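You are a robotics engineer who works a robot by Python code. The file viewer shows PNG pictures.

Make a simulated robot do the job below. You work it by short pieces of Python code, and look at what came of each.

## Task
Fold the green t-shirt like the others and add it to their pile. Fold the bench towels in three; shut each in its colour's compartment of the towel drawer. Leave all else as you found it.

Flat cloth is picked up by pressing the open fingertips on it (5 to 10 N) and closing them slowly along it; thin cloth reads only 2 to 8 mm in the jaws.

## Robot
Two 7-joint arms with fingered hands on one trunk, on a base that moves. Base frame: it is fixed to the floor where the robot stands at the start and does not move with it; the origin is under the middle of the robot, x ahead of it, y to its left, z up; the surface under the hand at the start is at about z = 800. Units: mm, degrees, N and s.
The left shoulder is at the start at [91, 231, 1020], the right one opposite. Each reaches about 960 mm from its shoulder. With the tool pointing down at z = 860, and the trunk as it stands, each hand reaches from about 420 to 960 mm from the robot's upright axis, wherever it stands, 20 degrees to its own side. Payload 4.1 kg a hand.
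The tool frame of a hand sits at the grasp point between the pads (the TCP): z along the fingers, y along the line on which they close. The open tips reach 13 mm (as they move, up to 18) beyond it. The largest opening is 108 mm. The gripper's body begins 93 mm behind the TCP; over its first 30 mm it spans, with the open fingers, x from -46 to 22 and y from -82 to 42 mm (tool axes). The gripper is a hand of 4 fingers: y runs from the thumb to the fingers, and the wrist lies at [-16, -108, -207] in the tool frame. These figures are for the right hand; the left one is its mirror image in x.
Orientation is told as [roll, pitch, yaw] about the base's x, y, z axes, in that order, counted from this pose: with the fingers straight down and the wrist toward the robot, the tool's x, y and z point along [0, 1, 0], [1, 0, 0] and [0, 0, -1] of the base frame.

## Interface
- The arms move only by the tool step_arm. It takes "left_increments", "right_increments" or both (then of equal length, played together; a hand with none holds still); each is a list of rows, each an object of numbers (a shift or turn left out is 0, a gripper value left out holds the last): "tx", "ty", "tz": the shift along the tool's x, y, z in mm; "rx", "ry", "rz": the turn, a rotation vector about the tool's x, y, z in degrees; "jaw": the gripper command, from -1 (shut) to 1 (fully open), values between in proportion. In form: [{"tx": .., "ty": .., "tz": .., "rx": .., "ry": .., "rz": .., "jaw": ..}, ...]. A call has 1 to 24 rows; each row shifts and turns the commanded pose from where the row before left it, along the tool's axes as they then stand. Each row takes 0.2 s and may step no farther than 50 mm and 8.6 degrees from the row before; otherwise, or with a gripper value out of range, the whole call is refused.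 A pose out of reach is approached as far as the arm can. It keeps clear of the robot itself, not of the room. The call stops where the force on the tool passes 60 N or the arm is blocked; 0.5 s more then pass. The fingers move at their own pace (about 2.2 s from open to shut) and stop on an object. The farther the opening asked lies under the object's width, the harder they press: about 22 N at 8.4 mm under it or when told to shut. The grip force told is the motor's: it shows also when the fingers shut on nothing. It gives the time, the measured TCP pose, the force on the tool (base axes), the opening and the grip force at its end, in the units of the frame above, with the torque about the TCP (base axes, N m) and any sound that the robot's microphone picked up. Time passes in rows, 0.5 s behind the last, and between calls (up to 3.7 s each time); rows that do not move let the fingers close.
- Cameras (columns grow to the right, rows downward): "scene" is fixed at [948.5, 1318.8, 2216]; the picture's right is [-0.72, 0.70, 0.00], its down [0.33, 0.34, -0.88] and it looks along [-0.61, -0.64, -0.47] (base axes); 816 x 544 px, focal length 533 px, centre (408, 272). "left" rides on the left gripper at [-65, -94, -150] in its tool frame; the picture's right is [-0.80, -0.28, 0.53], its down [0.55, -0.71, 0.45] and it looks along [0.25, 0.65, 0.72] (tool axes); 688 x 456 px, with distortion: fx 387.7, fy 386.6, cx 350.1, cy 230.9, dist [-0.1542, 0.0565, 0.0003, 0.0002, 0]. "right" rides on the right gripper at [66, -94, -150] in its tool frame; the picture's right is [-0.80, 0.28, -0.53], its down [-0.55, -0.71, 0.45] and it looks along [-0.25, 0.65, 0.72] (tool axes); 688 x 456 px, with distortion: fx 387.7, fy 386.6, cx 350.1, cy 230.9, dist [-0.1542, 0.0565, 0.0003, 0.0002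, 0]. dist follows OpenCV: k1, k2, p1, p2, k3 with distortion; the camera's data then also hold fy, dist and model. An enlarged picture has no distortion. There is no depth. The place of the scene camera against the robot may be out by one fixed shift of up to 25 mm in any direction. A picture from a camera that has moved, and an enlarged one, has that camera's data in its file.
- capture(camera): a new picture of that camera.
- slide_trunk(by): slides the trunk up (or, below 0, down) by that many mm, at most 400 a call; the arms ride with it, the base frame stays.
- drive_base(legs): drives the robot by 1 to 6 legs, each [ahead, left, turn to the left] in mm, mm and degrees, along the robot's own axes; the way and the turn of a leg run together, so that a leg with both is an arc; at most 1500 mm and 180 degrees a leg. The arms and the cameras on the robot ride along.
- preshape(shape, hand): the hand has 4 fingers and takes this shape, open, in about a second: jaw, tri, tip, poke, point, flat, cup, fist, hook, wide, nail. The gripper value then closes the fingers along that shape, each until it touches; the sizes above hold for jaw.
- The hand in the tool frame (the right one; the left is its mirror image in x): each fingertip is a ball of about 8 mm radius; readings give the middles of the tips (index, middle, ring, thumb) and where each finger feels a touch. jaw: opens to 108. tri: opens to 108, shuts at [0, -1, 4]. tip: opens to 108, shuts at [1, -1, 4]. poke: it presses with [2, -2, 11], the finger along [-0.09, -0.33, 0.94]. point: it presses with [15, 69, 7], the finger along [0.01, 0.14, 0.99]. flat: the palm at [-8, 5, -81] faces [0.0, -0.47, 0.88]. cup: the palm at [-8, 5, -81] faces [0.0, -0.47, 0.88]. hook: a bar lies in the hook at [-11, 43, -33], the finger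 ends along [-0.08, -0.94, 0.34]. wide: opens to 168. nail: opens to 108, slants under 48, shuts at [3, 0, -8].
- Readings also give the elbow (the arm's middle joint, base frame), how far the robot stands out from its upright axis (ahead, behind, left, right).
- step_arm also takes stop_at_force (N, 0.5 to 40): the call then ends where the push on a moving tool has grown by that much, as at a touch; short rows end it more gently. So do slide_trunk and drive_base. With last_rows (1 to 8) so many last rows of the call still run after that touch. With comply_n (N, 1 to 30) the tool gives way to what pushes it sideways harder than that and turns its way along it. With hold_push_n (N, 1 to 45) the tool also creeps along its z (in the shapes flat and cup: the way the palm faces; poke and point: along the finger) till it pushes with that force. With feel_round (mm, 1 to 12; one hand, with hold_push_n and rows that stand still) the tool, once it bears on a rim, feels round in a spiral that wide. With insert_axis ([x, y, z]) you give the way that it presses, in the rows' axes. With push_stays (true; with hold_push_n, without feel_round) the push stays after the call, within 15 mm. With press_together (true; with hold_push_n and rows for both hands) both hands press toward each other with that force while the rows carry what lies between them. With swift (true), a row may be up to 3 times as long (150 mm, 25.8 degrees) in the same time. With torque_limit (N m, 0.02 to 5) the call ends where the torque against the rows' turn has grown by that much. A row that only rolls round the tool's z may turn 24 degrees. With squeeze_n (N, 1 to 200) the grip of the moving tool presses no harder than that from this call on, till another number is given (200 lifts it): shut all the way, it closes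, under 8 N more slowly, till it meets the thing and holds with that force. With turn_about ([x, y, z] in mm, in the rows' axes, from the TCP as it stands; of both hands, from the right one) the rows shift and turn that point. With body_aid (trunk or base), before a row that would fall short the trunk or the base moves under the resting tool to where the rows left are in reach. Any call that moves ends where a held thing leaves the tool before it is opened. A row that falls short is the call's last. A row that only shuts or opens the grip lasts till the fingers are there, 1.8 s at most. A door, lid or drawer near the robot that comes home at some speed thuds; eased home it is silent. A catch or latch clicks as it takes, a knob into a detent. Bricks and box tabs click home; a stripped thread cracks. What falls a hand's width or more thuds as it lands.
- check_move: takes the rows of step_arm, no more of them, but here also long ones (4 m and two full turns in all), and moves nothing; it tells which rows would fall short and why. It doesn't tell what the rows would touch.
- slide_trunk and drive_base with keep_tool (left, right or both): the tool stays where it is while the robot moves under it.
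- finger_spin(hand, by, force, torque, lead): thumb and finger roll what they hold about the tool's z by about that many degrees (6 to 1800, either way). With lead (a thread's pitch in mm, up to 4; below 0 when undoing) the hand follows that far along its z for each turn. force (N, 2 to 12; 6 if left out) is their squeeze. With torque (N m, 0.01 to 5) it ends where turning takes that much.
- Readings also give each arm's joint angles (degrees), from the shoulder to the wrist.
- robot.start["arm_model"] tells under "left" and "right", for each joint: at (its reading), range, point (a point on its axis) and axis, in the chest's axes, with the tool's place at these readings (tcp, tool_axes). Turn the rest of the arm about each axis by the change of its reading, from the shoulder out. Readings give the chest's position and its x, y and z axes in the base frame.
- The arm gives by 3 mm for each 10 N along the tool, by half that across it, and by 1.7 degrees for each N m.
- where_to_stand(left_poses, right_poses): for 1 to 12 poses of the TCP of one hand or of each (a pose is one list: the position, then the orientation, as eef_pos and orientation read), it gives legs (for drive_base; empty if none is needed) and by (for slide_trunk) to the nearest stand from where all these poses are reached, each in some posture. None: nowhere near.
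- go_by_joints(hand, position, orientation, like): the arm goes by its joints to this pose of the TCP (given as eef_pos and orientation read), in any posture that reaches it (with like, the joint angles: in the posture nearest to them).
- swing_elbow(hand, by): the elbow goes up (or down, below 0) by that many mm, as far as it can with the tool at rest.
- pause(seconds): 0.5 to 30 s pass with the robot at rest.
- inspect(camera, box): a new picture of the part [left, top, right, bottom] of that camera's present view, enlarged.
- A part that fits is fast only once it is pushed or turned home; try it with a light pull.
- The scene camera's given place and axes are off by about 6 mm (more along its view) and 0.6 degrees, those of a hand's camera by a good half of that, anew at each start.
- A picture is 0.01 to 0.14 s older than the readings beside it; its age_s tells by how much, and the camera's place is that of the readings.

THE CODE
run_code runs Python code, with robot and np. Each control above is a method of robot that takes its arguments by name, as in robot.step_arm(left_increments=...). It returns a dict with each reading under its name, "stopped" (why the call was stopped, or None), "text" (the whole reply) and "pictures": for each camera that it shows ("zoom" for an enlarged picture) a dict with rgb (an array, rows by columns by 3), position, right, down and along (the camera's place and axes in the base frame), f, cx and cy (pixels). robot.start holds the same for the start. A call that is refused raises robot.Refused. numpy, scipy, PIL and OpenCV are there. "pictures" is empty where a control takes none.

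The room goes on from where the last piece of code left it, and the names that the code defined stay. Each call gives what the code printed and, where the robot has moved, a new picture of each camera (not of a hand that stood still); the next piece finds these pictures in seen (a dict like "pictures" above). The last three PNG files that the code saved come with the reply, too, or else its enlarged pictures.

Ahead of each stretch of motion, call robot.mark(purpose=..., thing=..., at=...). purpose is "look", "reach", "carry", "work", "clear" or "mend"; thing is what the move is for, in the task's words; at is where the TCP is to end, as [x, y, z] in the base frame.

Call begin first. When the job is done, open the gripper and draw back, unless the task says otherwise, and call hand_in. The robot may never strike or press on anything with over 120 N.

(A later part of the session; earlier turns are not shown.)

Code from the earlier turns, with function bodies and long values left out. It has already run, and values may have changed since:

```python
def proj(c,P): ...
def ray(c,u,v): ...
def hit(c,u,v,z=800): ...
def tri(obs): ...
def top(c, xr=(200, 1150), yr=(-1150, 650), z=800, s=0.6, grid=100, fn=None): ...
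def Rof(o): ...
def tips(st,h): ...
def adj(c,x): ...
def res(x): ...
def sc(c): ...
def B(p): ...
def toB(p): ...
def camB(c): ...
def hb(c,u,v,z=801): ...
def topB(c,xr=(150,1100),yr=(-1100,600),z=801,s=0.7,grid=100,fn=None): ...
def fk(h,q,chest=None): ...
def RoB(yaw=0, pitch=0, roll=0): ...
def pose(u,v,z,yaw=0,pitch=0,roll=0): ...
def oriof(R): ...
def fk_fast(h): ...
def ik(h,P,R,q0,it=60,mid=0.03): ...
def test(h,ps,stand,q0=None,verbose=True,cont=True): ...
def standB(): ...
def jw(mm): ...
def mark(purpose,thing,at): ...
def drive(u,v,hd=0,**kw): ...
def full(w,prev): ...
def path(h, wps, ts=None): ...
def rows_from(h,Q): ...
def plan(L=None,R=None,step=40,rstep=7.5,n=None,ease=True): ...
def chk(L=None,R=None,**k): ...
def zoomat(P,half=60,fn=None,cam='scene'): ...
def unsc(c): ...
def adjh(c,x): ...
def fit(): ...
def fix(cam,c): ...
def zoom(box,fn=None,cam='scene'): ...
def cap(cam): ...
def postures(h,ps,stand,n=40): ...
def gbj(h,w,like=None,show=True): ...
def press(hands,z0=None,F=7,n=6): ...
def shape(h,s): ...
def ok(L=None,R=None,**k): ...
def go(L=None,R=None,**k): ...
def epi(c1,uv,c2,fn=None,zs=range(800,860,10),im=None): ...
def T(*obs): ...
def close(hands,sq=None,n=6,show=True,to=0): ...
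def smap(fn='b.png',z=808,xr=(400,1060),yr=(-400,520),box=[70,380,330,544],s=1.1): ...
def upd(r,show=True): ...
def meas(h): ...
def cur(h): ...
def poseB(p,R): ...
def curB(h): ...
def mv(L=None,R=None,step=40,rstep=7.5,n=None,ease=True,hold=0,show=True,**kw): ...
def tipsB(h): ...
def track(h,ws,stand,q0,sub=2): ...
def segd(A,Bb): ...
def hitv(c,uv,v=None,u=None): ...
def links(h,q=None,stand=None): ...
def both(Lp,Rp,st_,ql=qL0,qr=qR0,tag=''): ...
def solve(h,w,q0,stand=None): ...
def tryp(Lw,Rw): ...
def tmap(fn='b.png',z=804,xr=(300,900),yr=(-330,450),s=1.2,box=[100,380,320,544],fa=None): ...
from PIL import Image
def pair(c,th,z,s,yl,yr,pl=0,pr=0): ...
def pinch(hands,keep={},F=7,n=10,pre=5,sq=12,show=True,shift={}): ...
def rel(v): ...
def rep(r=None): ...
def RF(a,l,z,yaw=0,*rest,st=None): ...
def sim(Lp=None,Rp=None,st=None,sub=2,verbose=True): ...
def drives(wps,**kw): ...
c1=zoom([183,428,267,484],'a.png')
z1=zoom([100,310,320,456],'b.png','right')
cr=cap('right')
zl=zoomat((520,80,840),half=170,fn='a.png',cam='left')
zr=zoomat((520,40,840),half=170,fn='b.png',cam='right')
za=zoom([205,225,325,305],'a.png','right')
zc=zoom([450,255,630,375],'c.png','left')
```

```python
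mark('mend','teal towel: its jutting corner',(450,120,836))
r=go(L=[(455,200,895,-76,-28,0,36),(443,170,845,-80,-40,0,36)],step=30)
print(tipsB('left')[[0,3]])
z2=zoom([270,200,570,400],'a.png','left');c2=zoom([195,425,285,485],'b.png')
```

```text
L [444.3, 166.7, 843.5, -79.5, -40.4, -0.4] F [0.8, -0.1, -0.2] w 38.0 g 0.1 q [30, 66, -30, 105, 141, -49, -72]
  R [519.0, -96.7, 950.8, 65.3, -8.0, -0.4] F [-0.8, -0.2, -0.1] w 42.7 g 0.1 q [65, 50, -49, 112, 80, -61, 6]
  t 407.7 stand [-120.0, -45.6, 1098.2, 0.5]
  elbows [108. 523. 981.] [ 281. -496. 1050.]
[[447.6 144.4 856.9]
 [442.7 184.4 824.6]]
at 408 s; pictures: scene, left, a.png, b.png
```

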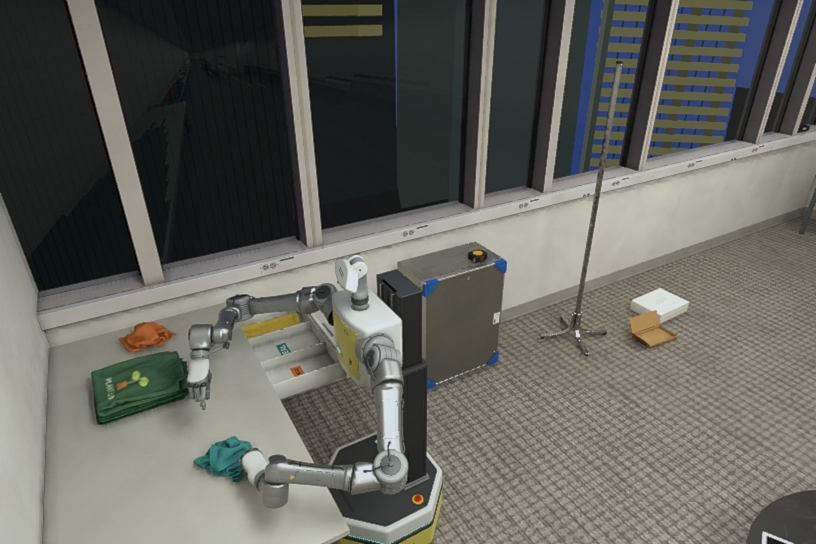

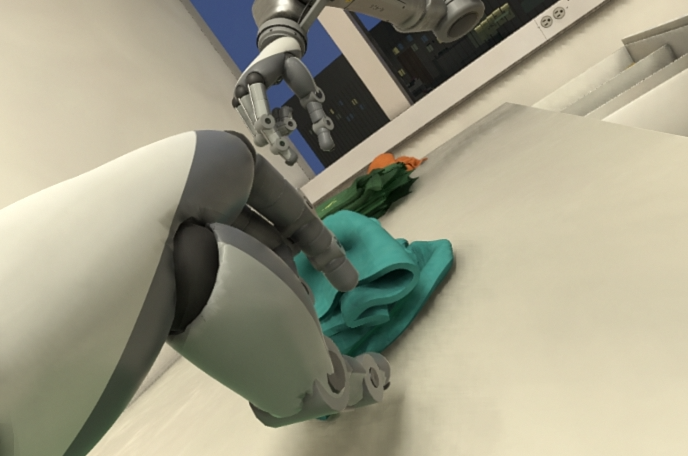

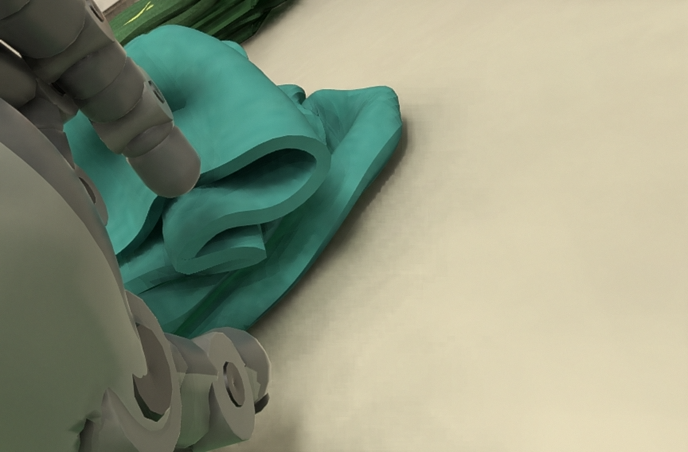

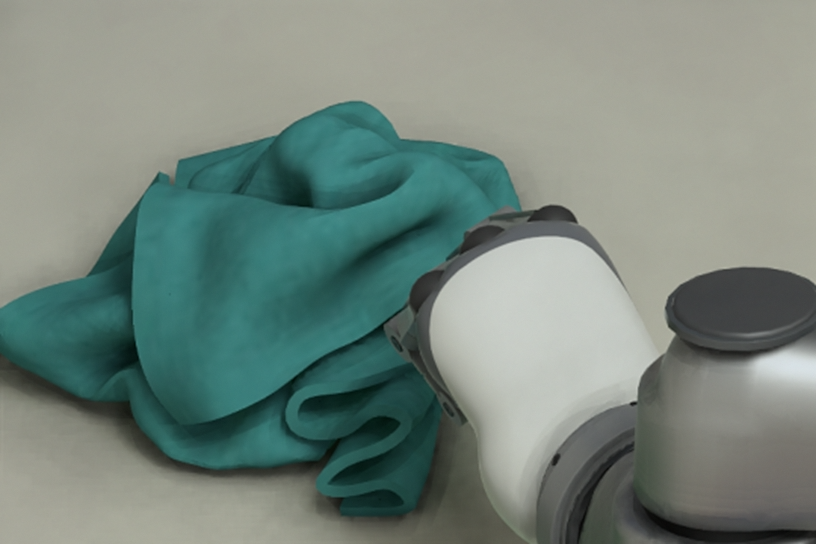

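```python
print('j',T((z2,(265,256)),(zc,(398,160)),(c1,(638,338))))
print('j2',T((z2,(260,228)),(zc,(392,140))))
print('f',T((z2,(176,258)),(zc,(300,205))))
print('e',T((z2,(329,160)),(zc,(518,40))))
for p in [(250,328),(290,285),(330,235),(380,170)]: print(p,hb(z2,*p,801).round())
for p in [(230,300),(265,275),(205,310)]: print(p,[hb(z2,*p,z).round().tolist() for z in (806,812,818)])
```

```text
j (array([447.9, 130.4, 820. ]), array([2.4, 1.6, 3.2]))
j2 (array([446.3, 129.7, 825.3]), array([0.1, 0.1]))
f (array([462.9, 145.8, 834.8]), array([0.2, 0.2]))
e (array([422.7, 114.5, 828.2]), array([1.7, 1.7]))
(250, 328) [467. 131. 801.]
(290, 285) [456. 118. 801.]
(330, 235) [444.  99. 801.]
(380, 170) [428.  70. 801.]
(230, 300) [[474.0, 120.0, 806.0], [465.0, 133.0, 812.0], [457.0, 146.0, 818.0]]
(265, 275) [[462.0, 115.0, 806.0], [454.0, 128.0, 812.0], [447.0, 142.0, 818.0]]
(205, 310) [[484.0, 119.0, 806.0], [475.0, 132.0, 812.0], [466.0, 145.0, 818.0]]
at 408 s; pictures: none, as the robot has not moved
```

```python
r=go(L=[(450,158,831,-80,-40,0,35),(456,128,830.5,-80,-40,0,35)],step=12,show=False)
print(tipsB('left')[[0,3]])
z2=zoom([270,200,570,400],'a.png','left')
r=close(['left'],sq=18,n=5)
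z3=zoom([270,200,570,400],'b.png','left')
```

```text
[[459.3 102.9 843.6]
 [454.4 141.5 811.4]]
  L [456.3, 123.8, 830.8, -79.5, -40.4, -0.3] F [-0.0, 0.6, 2.0] w 12.7 g 18.0 q [34, 62, -35, 105, 137, -44, -70]
  R [519.1, -97.1, 950.8, 65.3, -8.0, -0.4] F [-0.9, 0.3, -0.2] w 42.7 g 0.1 q [65, 50, -49, 112, 80, -61, 6]
  t 411.1 stand [-120.0, -45.6, 1096.7, 0.5]
  elbows [130. 503. 965.] [ 278. -496. 1052.]
at 411 s; pictures: scene, left, a.png, b.png
```

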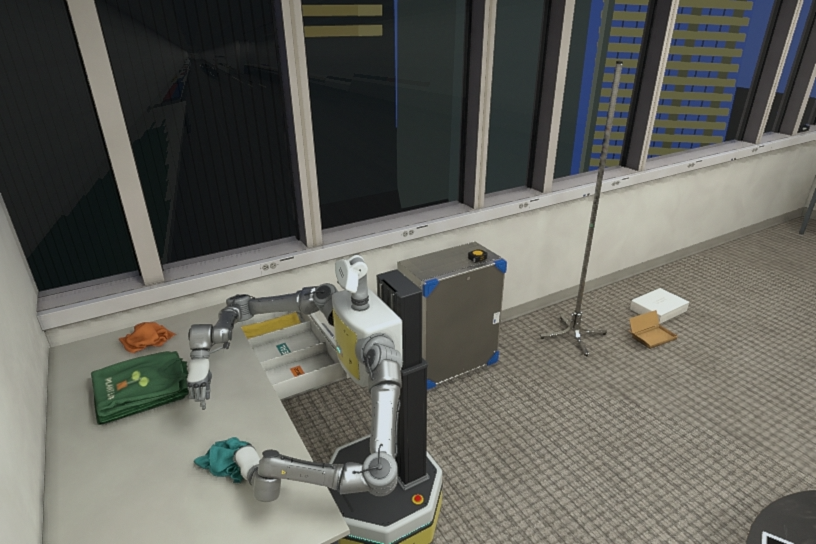

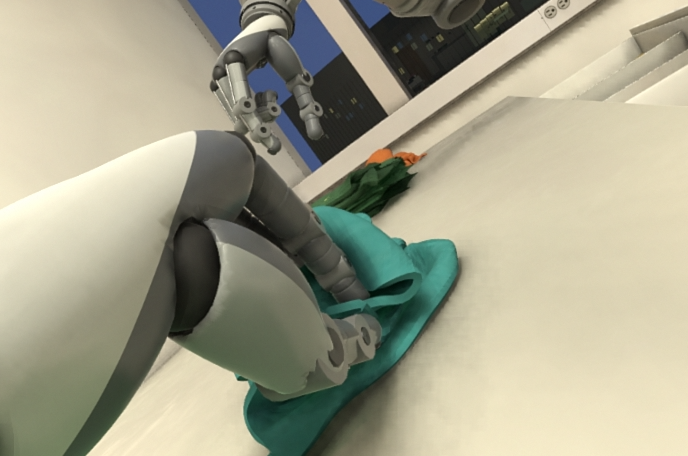

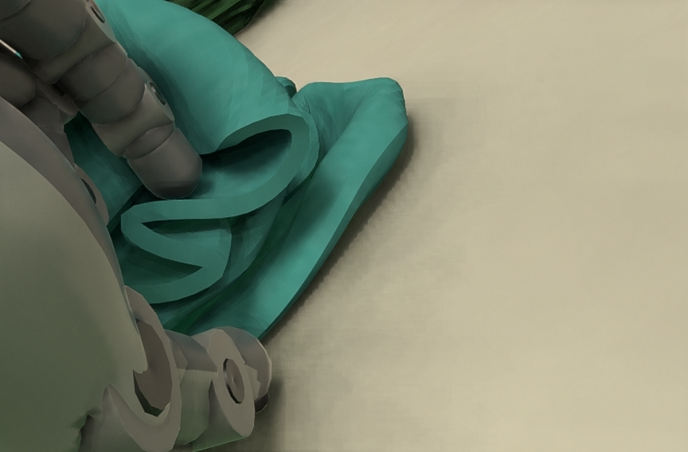

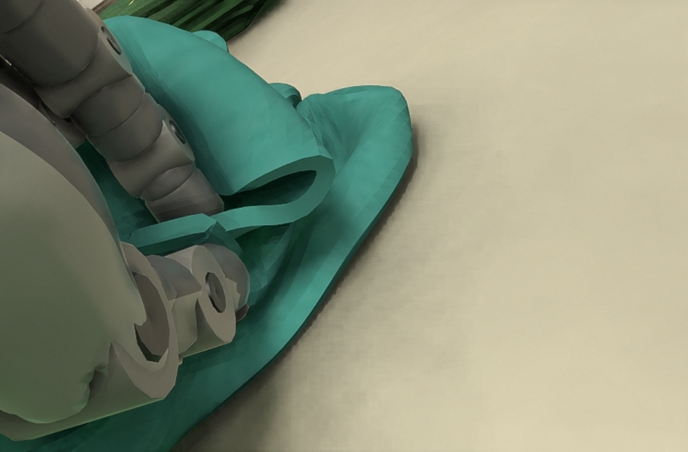

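```python
mark('carry','teal towel: lift it by the corner',(490,70,1375))
Lp=[(462,118,900,-82,-38,0),(480,95,1130,-92,-33,8),(490,70,1375,-105,-27,20)];Rp=[(515,-110,965,58,-6,4,44),(495,-165,1030,25,-2,28,44),(480,-185,1085,-3,0,45,44)]
o=sim(Lp,Rp,verbose=False)
r=go(L=Lp,R=Rp,step=30)
```

```text
dist [259, 250, 243, 247, 279, 323, 386]
  L [486.8, 69.7, 1373.3, -105.3, -26.8, 20.2] F [0.2, 0.6, -0.2] w 7.7 g 17.6 q [100, 57, -33, 73, 134, -82, -43]
  R [480.5, -185.4, 1085.0, -3.2, 0.5, 45.0] F [-0.6, 0.6, 0.9] w 42.7 g 0.0 q [56, 70, -33, 131, 70, -61, 94]
  t 416.9 stand [-120.0, -45.6, 1095.9, 0.5]
  elbows [ 263.  382. 1267.] [ 181. -597. 1088.]
at 417 s; pictures: scene, right, left
```

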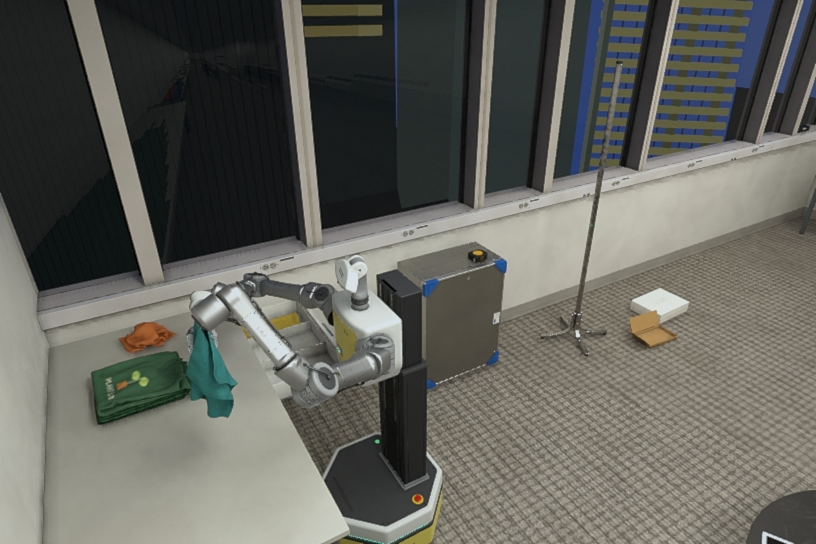

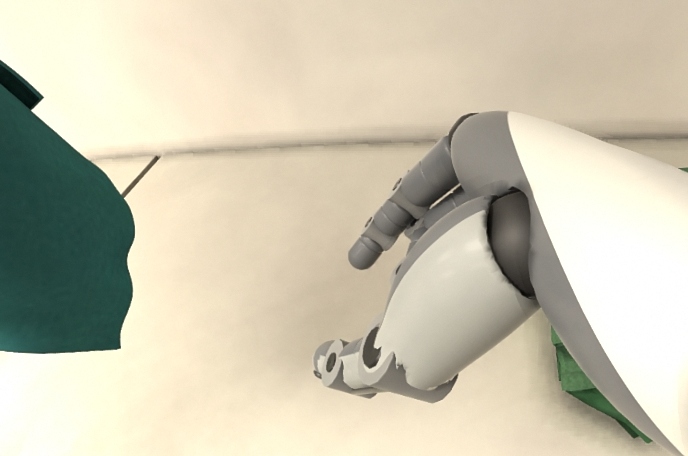

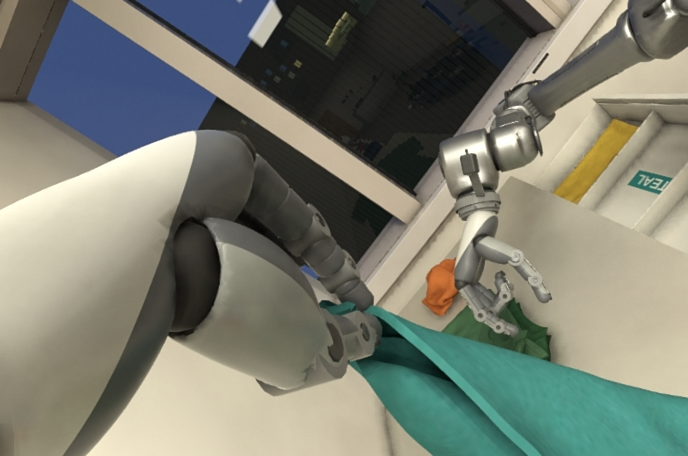

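```python
c1=zoomat((490,65,1120),half=130,fn='a.png');cr=cap('right');Image.fromarray(cr['rgb']).save('b.png');z3=zoom([290,240,500,380],'c.png','left')
```

```text
at 422 s; pictures: a.png, b.png, c.png
```

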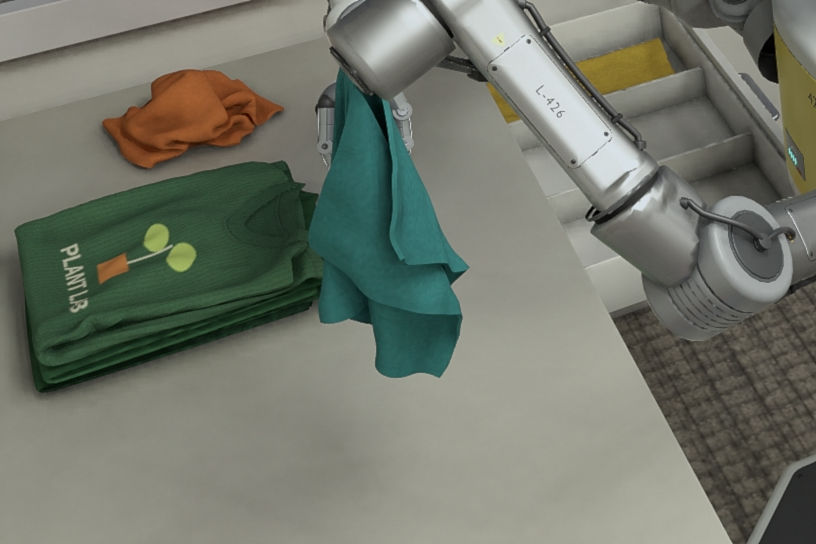

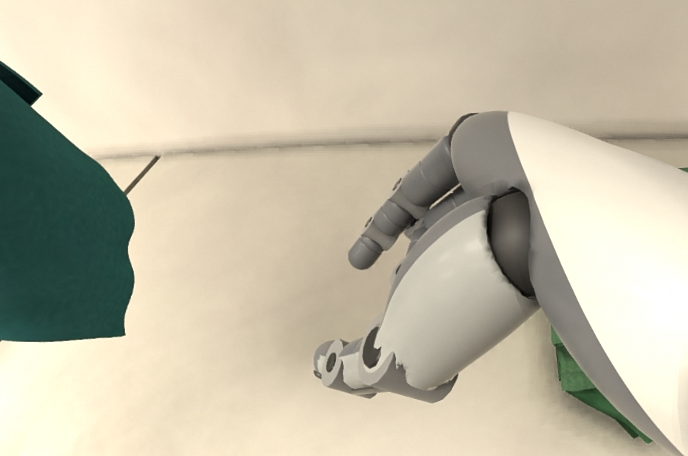

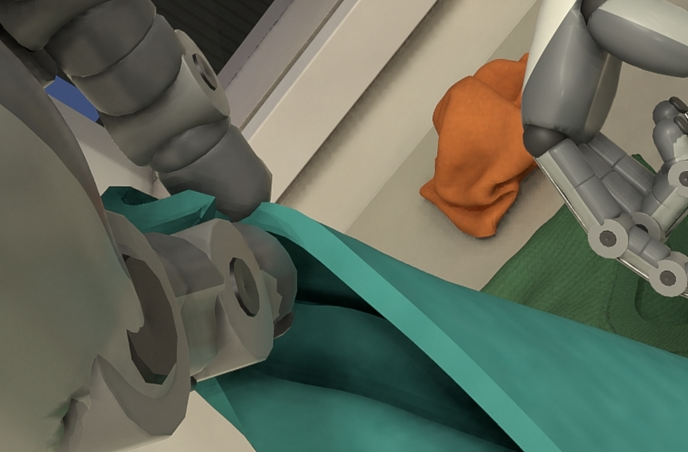

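```python
c2=zoom([160,318,310,418],'a.png');cr=cap('right');z1=zoom([0,40,210,180],'b.png','right');cl=cap('left');Image.fromarray(cl['rgb']).save('c.png')
sp={'a':(403,262),'b':(468,268),'c':(462,315),'d':(440,377),'e':(377,370),'f':(322,322),'g':(310,243),'h':(372,322)}
rp={'1':(125,335),'2':(42,97),'3':(130,205),'4':(133,275),'5':(100,160)}
A0=poseB(*meas('left'))[:3]
for a,p in sp.items():
    for b,q in rp.items():
        P,e=T((c1,p),(cr,q))
        if e[0]<8: print(a,b,P,e,np.linalg.norm(P-A0).round())
```

```text
a 4 [ 487.8  -24.1 1069.5] [2.9 2.9] 318.0
d 1 [483.9  59.9 974. ] [2.4 2.4] 399.0
e 4 [ 535.7   57.7 1006.7] [3.2 3.2] 370.0
f 3 [ 570.5   37.1 1069. ] [7. 7.] 317.0
f 5 [ 580.9   66.6 1099.6] [4.3 4.3] 289.0
g 2 [ 566.7   43.9 1173.2] [3.5 3.5] 217.0
at 423 s; pictures: a.png, b.png, c.png
```

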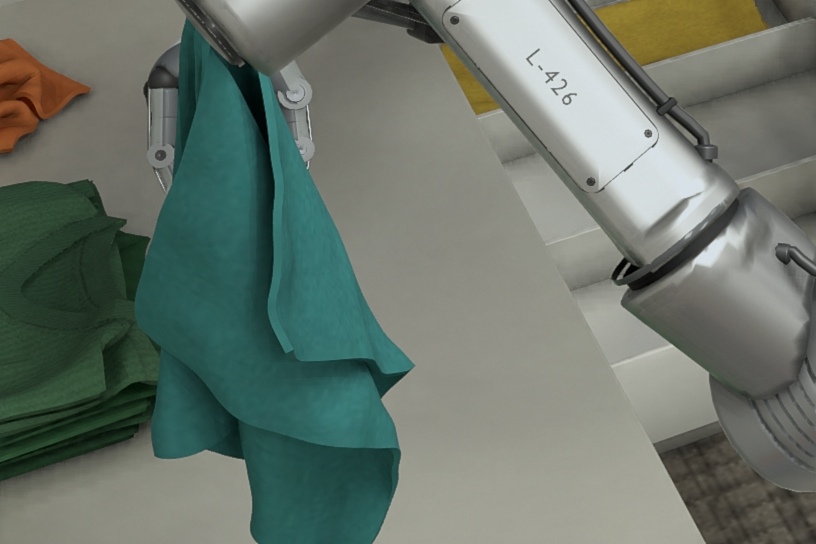

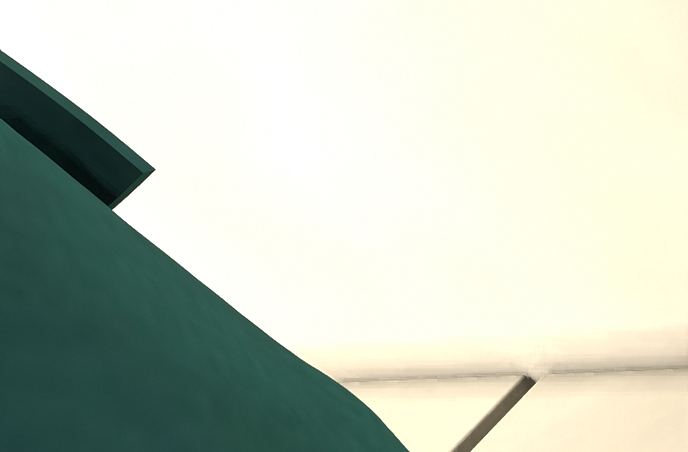

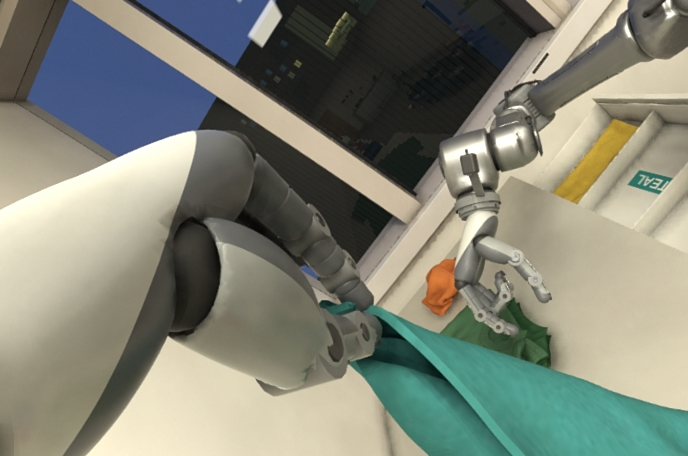

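```python
mark('reach','teal towel: its lowest corner',(490,0,995))
Lp=[(490,45,1380,-70,-33,14),(495,20,1385,-35,-36,6)];Rp=[(480,-170,1060,-6,0,48,44),(480,-150,1030,-10,0,50,44)]
o=sim(Lp,Rp)
r=go(L=Lp,R=Rp,rstep=4.5)
```

```text
left err [0.0, 0.0, 0.0, 0.0, 0.0] elbow z [1266.0, 1268.0, 1285.0, 1308.0, 1327.0] 
 [[101.  55. -33.  71. 133. -83. -43.]
 [104.  67. -48.  99. 111. -53.  -1.]
 [115.  67. -64. 112.  73. -57.  53.]]
right err [0.0, 0.0, 0.0, 0.0, 0.0] elbow z [1085.0, 1071.0, 1055.0, 1037.0, 1018.0] 
 [[ 55.  71. -33. 131.  70. -60.  94.]
 [ 51.  68. -34. 133.  60. -59. 101.]
 [ 48.  62. -37. 135.  47. -62. 109.]]
dist [386, 385, 385, 386, 388]
  L [493.5, 21.1, 1384.5, -35.6, -36.0, 6.4] F [0.3, -0.2, -0.9] w 7.5 g 17.6 q [113, 67, -61, 113, 73, -59, 52]
  R [482.1, -151.2, 1028.6, -10.0, 0.2, 50.1] F [0.3, -0.1, 0.3] w 42.7 g 0.1 q [48, 62, -37, 135, 47, -63, 109]
  t 426.6 stand [-120.0, -45.6, 1095.5, 0.5]
  elbows [ 202.  414. 1319.] [ 194. -573. 1015.]
at 427 s; pictures: scene, right, left
```

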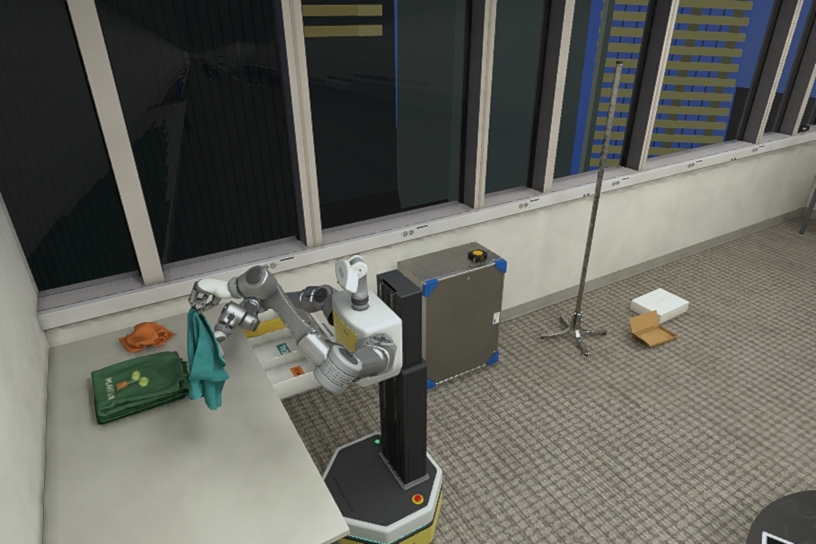

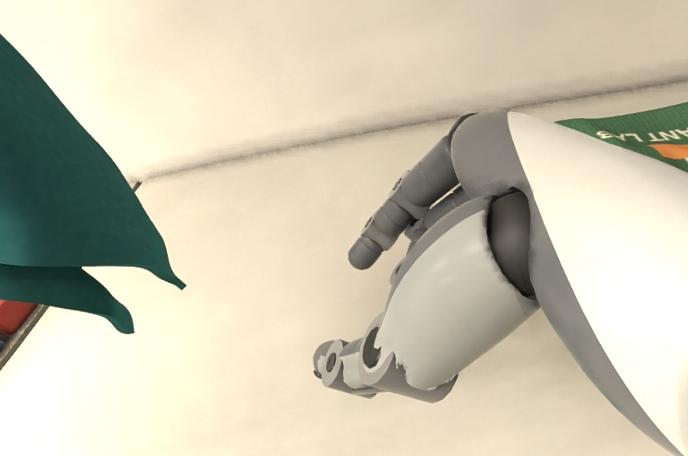

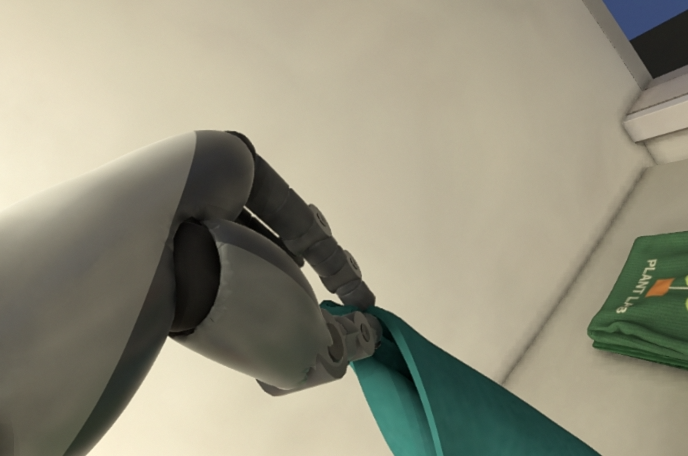

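```python
c1=zoomat((490,20,1120),half=100,fn='a.png');cr=cap('right');Image.fromarray(cr['rgb']).save('b.png')
```

```text
at 427 s; pictures: a.png, b.png
```

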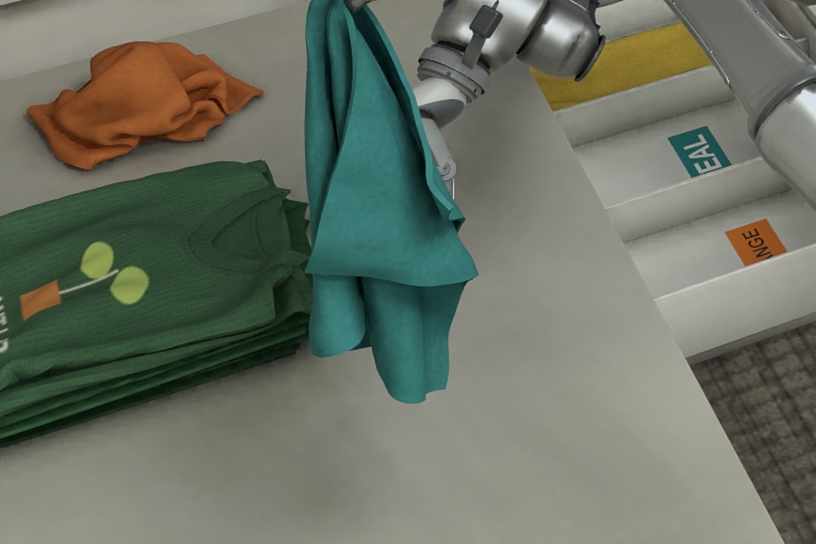

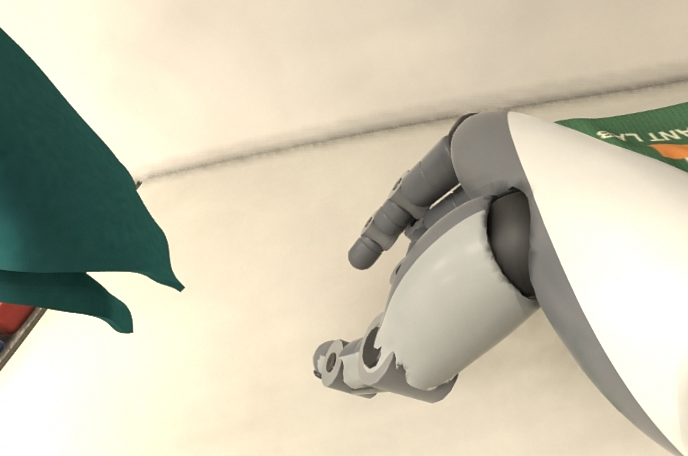

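```python
c2=zoom([175,372,241,416],'a.png');z1=zoom([30,220,225,350],'b.png','right');cr=cap('right')
A0=poseB(*meas('left'))[:3]
sp={'d':(447,388),'d2':(425,400),'e':(400,402),'f':(370,347),'g':(318,356),'c':(477,275)}
rp={'1':(184,288),'2':(132,331),'3':(115,327),'4':(150,278)}
for a,p in sp.items():
    for b,q in rp.items():
        P,e=T((c1,p),(cr,q))
        if e[0]<8: print(a,b,P,e,np.linalg.norm(P-A0).round())
print(toB(cr['position']).round())
```

```text
d 2 [483.8  20.4 999.6] [0.6 0.6] 385.0
d 3 [ 483.7   29.7 1006.8] [0.3 0.3] 378.0
d2 2 [494.9  25.6 995.8] [7.4 7.4] 389.0
e 1 [523.    2.3 989.4] [4.6 4.6] 397.0
e 4 [ 523.3   23.1 1005.7] [3.4 3.4] 380.0
c 2 [ 442.6  -46.9 1052.1] [7.7 7.7] 343.0
c 3 [ 442.8  -40.1 1056.9] [7.1 7.1] 337.0
[ 373. -204. 1175.]
at 427 s; pictures: a.png, b.png
```

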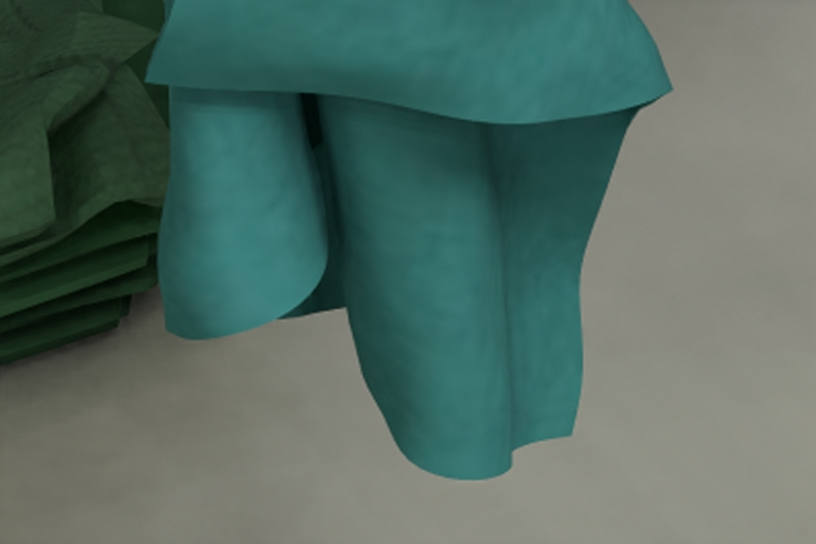

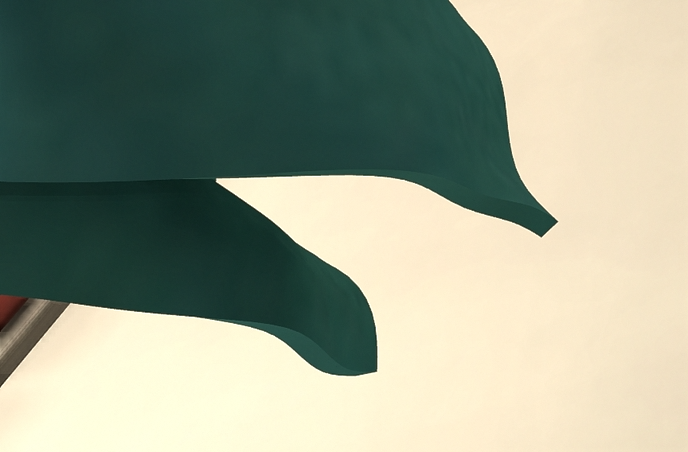

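```python
Lp=[(500,0,1385,6,-36,-6)];Rp=[(490,-115,1025,-15,0,48,40)]
o=sim(Lp,Rp)
r=go(L=Lp,R=Rp,rstep=4.5)
```

```text
left err [0.0, 0.0, 0.0] elbow z [1319.0, 1342.0, 1365.0] 
 [[113.  66. -61. 111.  73. -59.  52.]
 [123.  54. -71. 110.  59. -90.  88.]]
right err [0.0, 0.0, 0.0] elbow z [1015.0, 1009.0, 1006.0] 
 [[ 48.  62. -37. 135.  47. -62. 109.]
 [ 53.  55. -42. 134.  39. -73. 115.]]
dist [388, 373, 357]
  L [497.0, 1.0, 1383.9, 5.8, -36.1, -5.9] F [0.1, -0.4, -0.3] w 6.1 g 18.3 q [122, 55, -70, 112, 59, -90, 88]
  R [490.6, -114.5, 1025.3, -15.2, 0.4, 48.3] F [-0.6, -0.5, -0.3] w 40.4 g 0.0 q [54, 54, -43, 135, 39, -73, 116]
  t 430.0 stand [-120.0, -45.6, 1097.1, 0.5]
  elbows [ 228.  333. 1369.] [ 233. -536. 1008.]
at 430 s; pictures: scene, right, left
```

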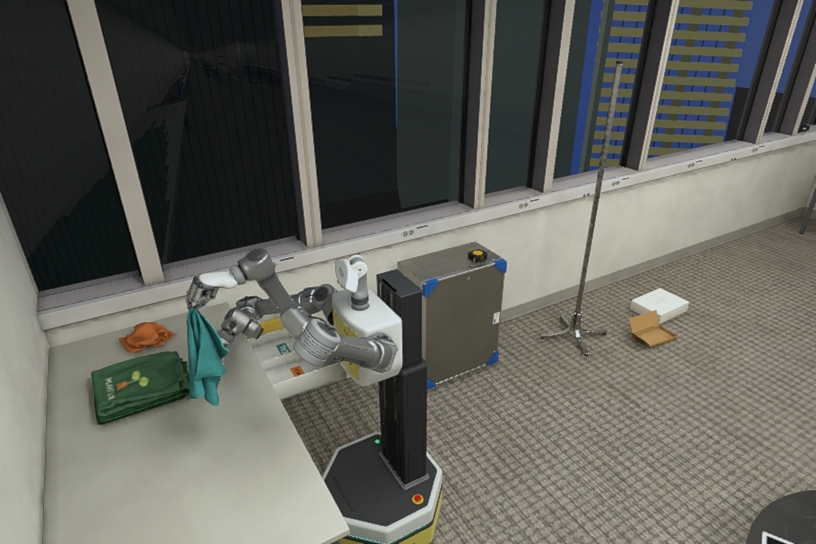

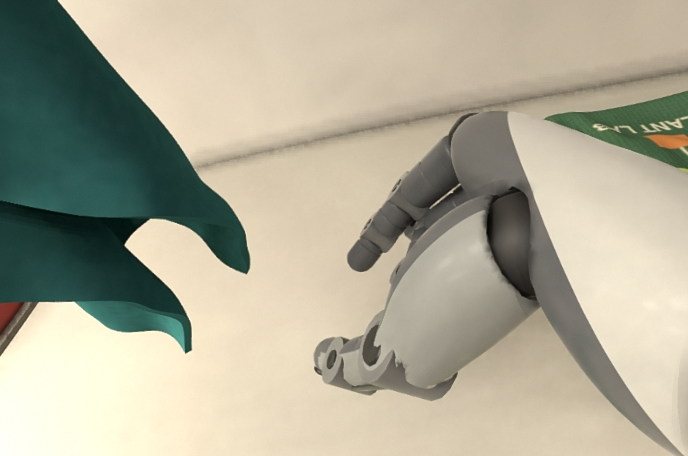

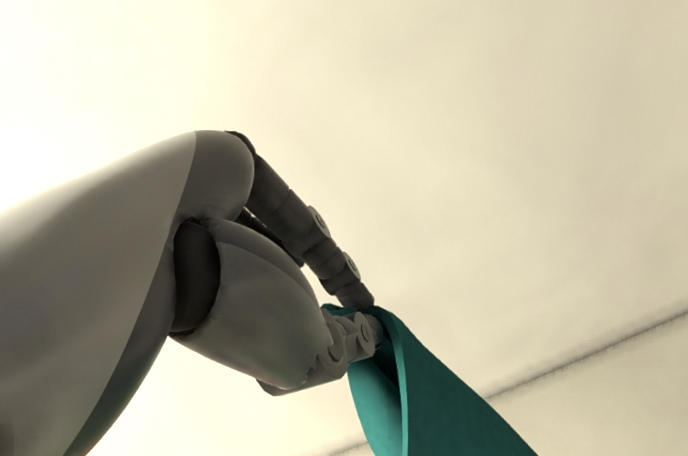

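```python
c2=zoomat((505,0,1040),half=42,fn='a.png');cr=cap('right');z1=zoom([30,190,330,390],'b.png','right')
```

```text
at 432 s; pictures: a.png, b.png
```

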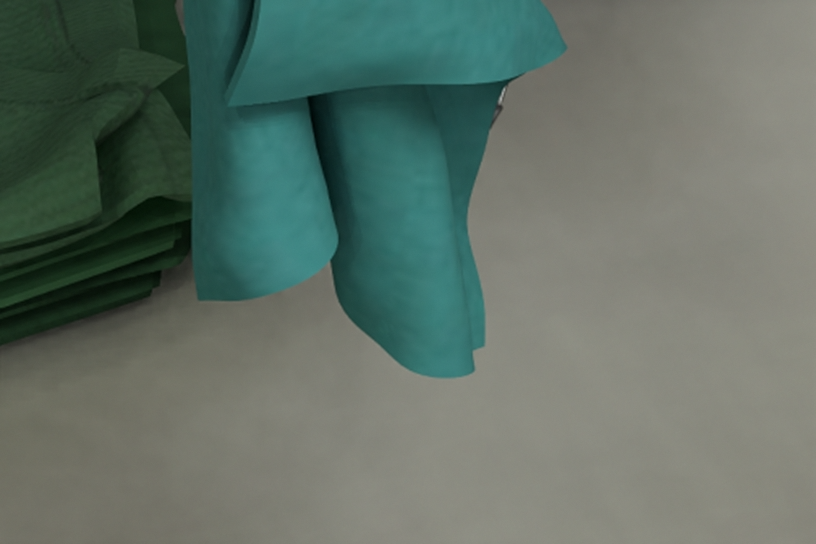

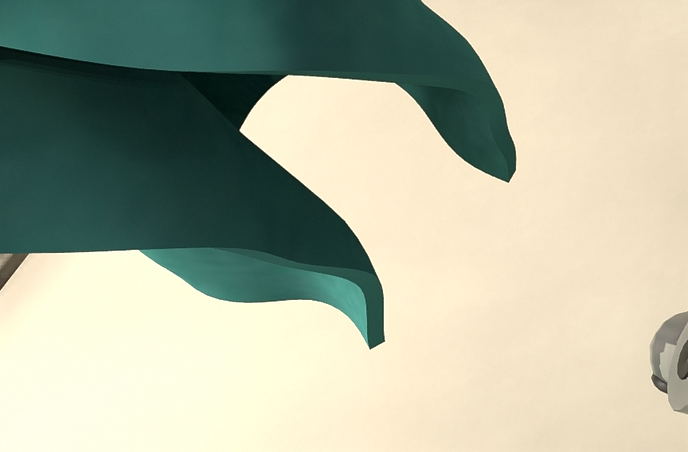

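```python
def dens(pl,n=12): 
    pl=np.array(pl,float);return np.concatenate([a+(b-a)*np.linspace(0,1,n,endpoint=False)[:,None] for a,b in zip(pl[:-1],pl[1:])]+[pl[-1:]])
def curve(ca,pa,cb,pb):
    D=dens(pb)
    for p in pa:
        R_=[T((ca,p),(cb,q)) for q in D];k=int(np.argmin([x[1][0] for x in R_]));print(p,D[k].round(),R_[k])
A0=poseB(*meas('left'))[:3]
print('tip',T((c2,(484,346)),(z1,(377,346))))
curve(c2,[(484,300),(467,215),(490,130),(510,82)],z1,[(377,346),(372,285),(330,270),(250,255),(140,250),(0,252)])
print('long');curve(c2,[(473,350),(474,372),(440,377),(400,362),(345,315)],z1,[(370,345),(330,303),(230,300),(140,250)])
print('long2');curve(c2,[(473,350),(474,372),(440,377),(400,362),(345,315)],z1,[(384,342),(383,290),(345,220),(240,130)])
p=toB(z1['position']);d=toB(ray(z1,510,181))
for t in range(230,330,10): q=p+d/np.linalg.norm(d)*t;print(t,q.round(),np.linalg.norm(q-A0).round(),np.round(proj(c2,B(q))))
```

```text
tip (array([486.6,  -4.7, 995.8]), array([0.5, 0.5]))
(484, 300) [376. 331.] (array([ 483.1,  -13.3, 1008.4]), array([0., 0.]))
(467, 215) [330. 270.] (array([ 481.6,  -21.3, 1039.6]), array([0.2, 0.2]))
(490, 130) [372. 285.] (array([ 466.3,  -46.6, 1052.5]), array([0., 0.]))
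(510, 82) [195. 252.] (array([ 458. ,  -31.9, 1080.6]), array([0., 0.]))
long
(473, 350) [280. 302.] (array([ 492.6,   17.3, 1013.7]), array([0., 0.]))
(474, 372) [255. 301.] (array([ 494.7,   27.3, 1012.7]), array([0., 0.]))
(440, 377) [330. 303.] (array([ 501.7,   12.2, 1001.4]), array([2.9, 2.9]))
(400, 362) [140. 250.] (array([ 509.1,   47.5, 1037.9]), array([9.6, 9.6]))
(345, 315) [140. 250.] (array([ 512.2,   34.5, 1047.9]), array([19.6, 19.6]))
long2
(473, 350) [384. 329.] (array([491. ,  -4.9, 995.9]), array([0.2, 0.2]))
(474, 372) [384. 338.] (array([ 4.923e+02, -8.000e-01,  9.897e+02]), array([0.1, 0.1]))
(440, 377) [383. 299.] (array([503.3,   1. , 993.8]), array([0.3, 0.3]))
(400, 362) [354. 238.] (array([ 515.1,    5.6, 1009.5]), array([0.1, 0.1]))
(345, 315) [240. 130.] (array([ 528.5,   22. , 1048.5]), array([1., 1.]))
230 [ 518.  -50. 1020.] 368.0 [351. 248.]
240 [ 524.  -45. 1013.] 374.0 [339. 276.]
250 [ 530.  -40. 1007.] 381.0 [328. 305.]
260 [ 536.  -36. 1000.] 387.0 [316. 333.]
270 [542. -31. 994.] 394.0 [304. 361.]
280 [548. -27. 987.] 401.0 [293. 390.]
290 [554. -22. 981.] 408.0 [281. 419.]
300 [560. -17. 974.] 415.0 [269. 447.]
310 [566. -13. 967.] 422.0 [257. 476.]
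320 [572.  -8. 961.] 430.0 [245. 505.]
at 432 s; pictures: none, as the robot has not moved
```

```python
zA=z1
r=go(R=[(524,-98,1048,-12,0,52,46)],step=25)
z1=zoom([100,170,400,370],'b.png','right');c2=zoomat((505,0,1040),half=42,fn='a.png')
for dz in(0,15,30,50): print(dz,np.round(proj(zA,B((523,-46,1013+dz)))),np.round(proj(z1,B((523,-46,1013+dz)))))
print(np.round(proj(z1,B((486.6,-4.7,995.8)))))
```

```text
L [497.3, 1.3, 1383.7, 5.8, -36.1, -5.8] F [0.7, -0.1, -1.2] w 5.9 g 18.3 q [122, 55, -70, 112, 59, -90, 88]
  R [524.2, -96.4, 1048.2, -12.1, 0.3, 51.9] F [0.3, 0.6, 0.0] w 43.7 g 0.1 q [56, 52, -41, 127, 43, -67, 112]
  t 432.9 stand [-120.0, -45.6, 1097.1, 0.5]
  elbows [ 228.  333. 1369.] [ 248. -519. 1011.]
0 [513. 185.] [434. 383.]
15 [489. 152.] [409. 354.]
30 [464. 116.] [383. 323.]
50 [425.  62.] [343. 276.]
[295. 553.]
at 433 s; pictures: scene, right, b.png, a.png
```

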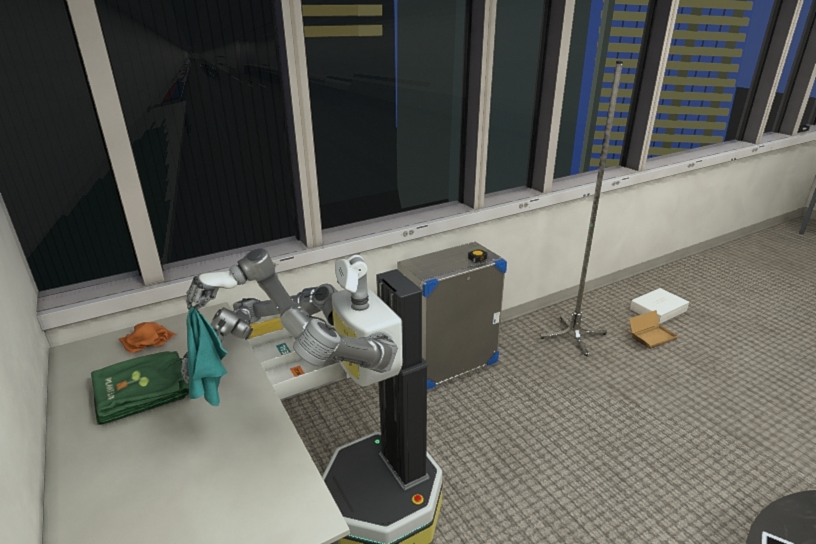

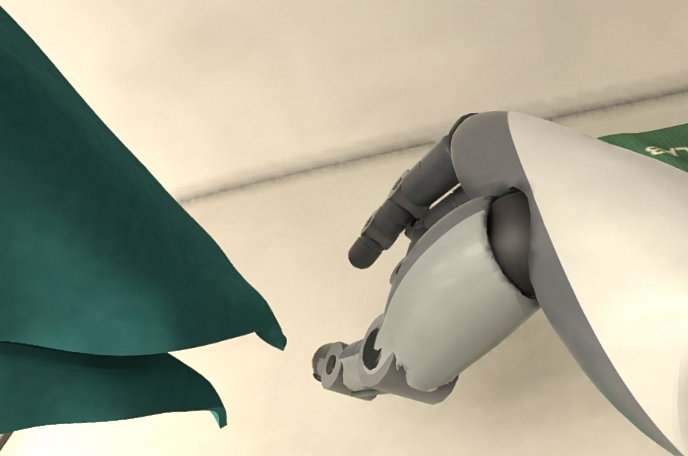

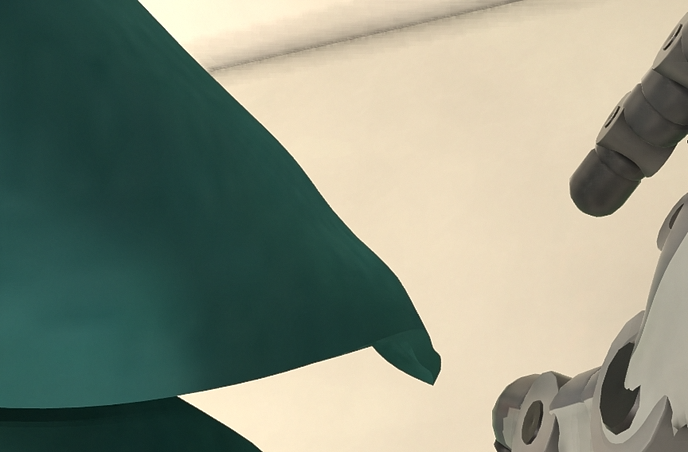

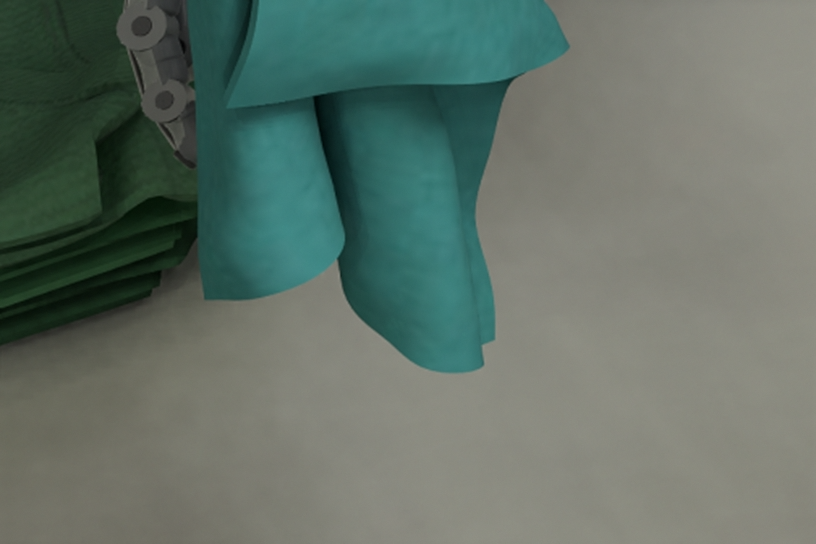

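```python
curve(zA,[(510,181),(510,150),(495,115),(440,85),(380,80),(290,76),(140,70)],z1,[(434,384),(438,355),(420,335),(372,347),(280,375),(180,398),(0,408)])
print('under');curve(zA,[(480,168),(450,142),(420,105)],z1,[(434,384),(400,370),(372,347)])
print('sil');curve(zA,[(500,110),(470,50),(425,5)],z1,[(438,355),(400,280),(350,230),(290,155),(210,68)])
print(tipsB('right'))
```

```text
(510, 181) [429. 345.] (array([564.5, -14.2, 969.3]), array([0., 0.]))
(510, 150) [430. 347.] (array([ 528.8,  -47.8, 1021.7]), array([0., 0.]))
(495, 115) [416. 336.] (array([ 512.5,  -61.8, 1051.1]), array([0., 0.]))
(440, 85) [357. 352.] (array([ 488.4,  -72. , 1083.3]), array([0.2, 0.2]))
(380, 80) [295. 370.] (array([ 478.3,  -70.3, 1095.1]), array([0.1, 0.1]))
(290, 76) [205. 392.] (array([ 469. ,  -65.3, 1106.4]), array([0.2, 0.2]))
(140, 70) [ 45. 406.] (array([ 462.6,  -50.6, 1117.3]), array([0., 0.]))
under
(480, 168) [400. 370.] (array([ 520.8,  -42.1, 1024.7]), array([0., 0.]))
(450, 142) [372. 347.] (array([ 520.9,  -39.6, 1036.4]), array([0.4, 0.4]))
(420, 105) [372. 347.] (array([ 495.4,  -63.6, 1073.2]), array([3.2, 3.2]))
sil
(500, 110) [422. 324.] (array([ 518.6,  -59.7, 1046.9]), array([0.1, 0.1]))
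(470, 50) [392. 272.] (array([ 518.9,  -61.9, 1067.1]), array([0.2, 0.2]))
(425, 5) [345. 224.] (array([ 525.8,  -53.6, 1077.3]), array([0.3, 0.3]))
[[ 554.6  -98.5 1043.9]
 [ 511.2 -140.6 1072.8]
 [ 504.1 -157.9 1064.2]
 [ 493.8  -89.2 1044. ]]
at 433 s; pictures: none, as the robot has not moved
```

```python
mark('reach','teal towel: its lowest corner',(521,-43,1043))
r=go(R=[(522,-72,1048,-8,0,57,42),(521,-42,1043,-5,0,60,40)],step=16,show=False)
print(tipsB('right')[[0,3]])
z1=zoom([220,210,490,390],'a.png','right')
r=close(['right'],sq=18,n=4)
z2=zoom([220,210,490,390],'b.png','right');c2=zoomat((505,0,1040),half=42,fn='c.png')
```

```text
[[ 548.3  -41.5 1039.8]
 [ 492.5  -39.2 1039.2]]
  L [497.3, 1.3, 1383.8, 5.8, -36.1, -5.8] F [0.3, 0.4, -0.3] w 6.3 g 17.8 q [122, 55, -70, 112, 59, -90, 88]
  R [521.4, -42.9, 1042.1, -5.3, 0.4, 60.1] F [0.4, 0.3, 0.2] w 8.0 g 18.4 q [54, 45, -42, 124, 40, -58, 111]
  t 437.9 stand [-120.0, -45.6, 1096.7, 0.5]
  elbows [ 227.  333. 1363.] [ 259. -489.  977.]
at 438 s; pictures: scene, right, a.png, b.png, c.png
```

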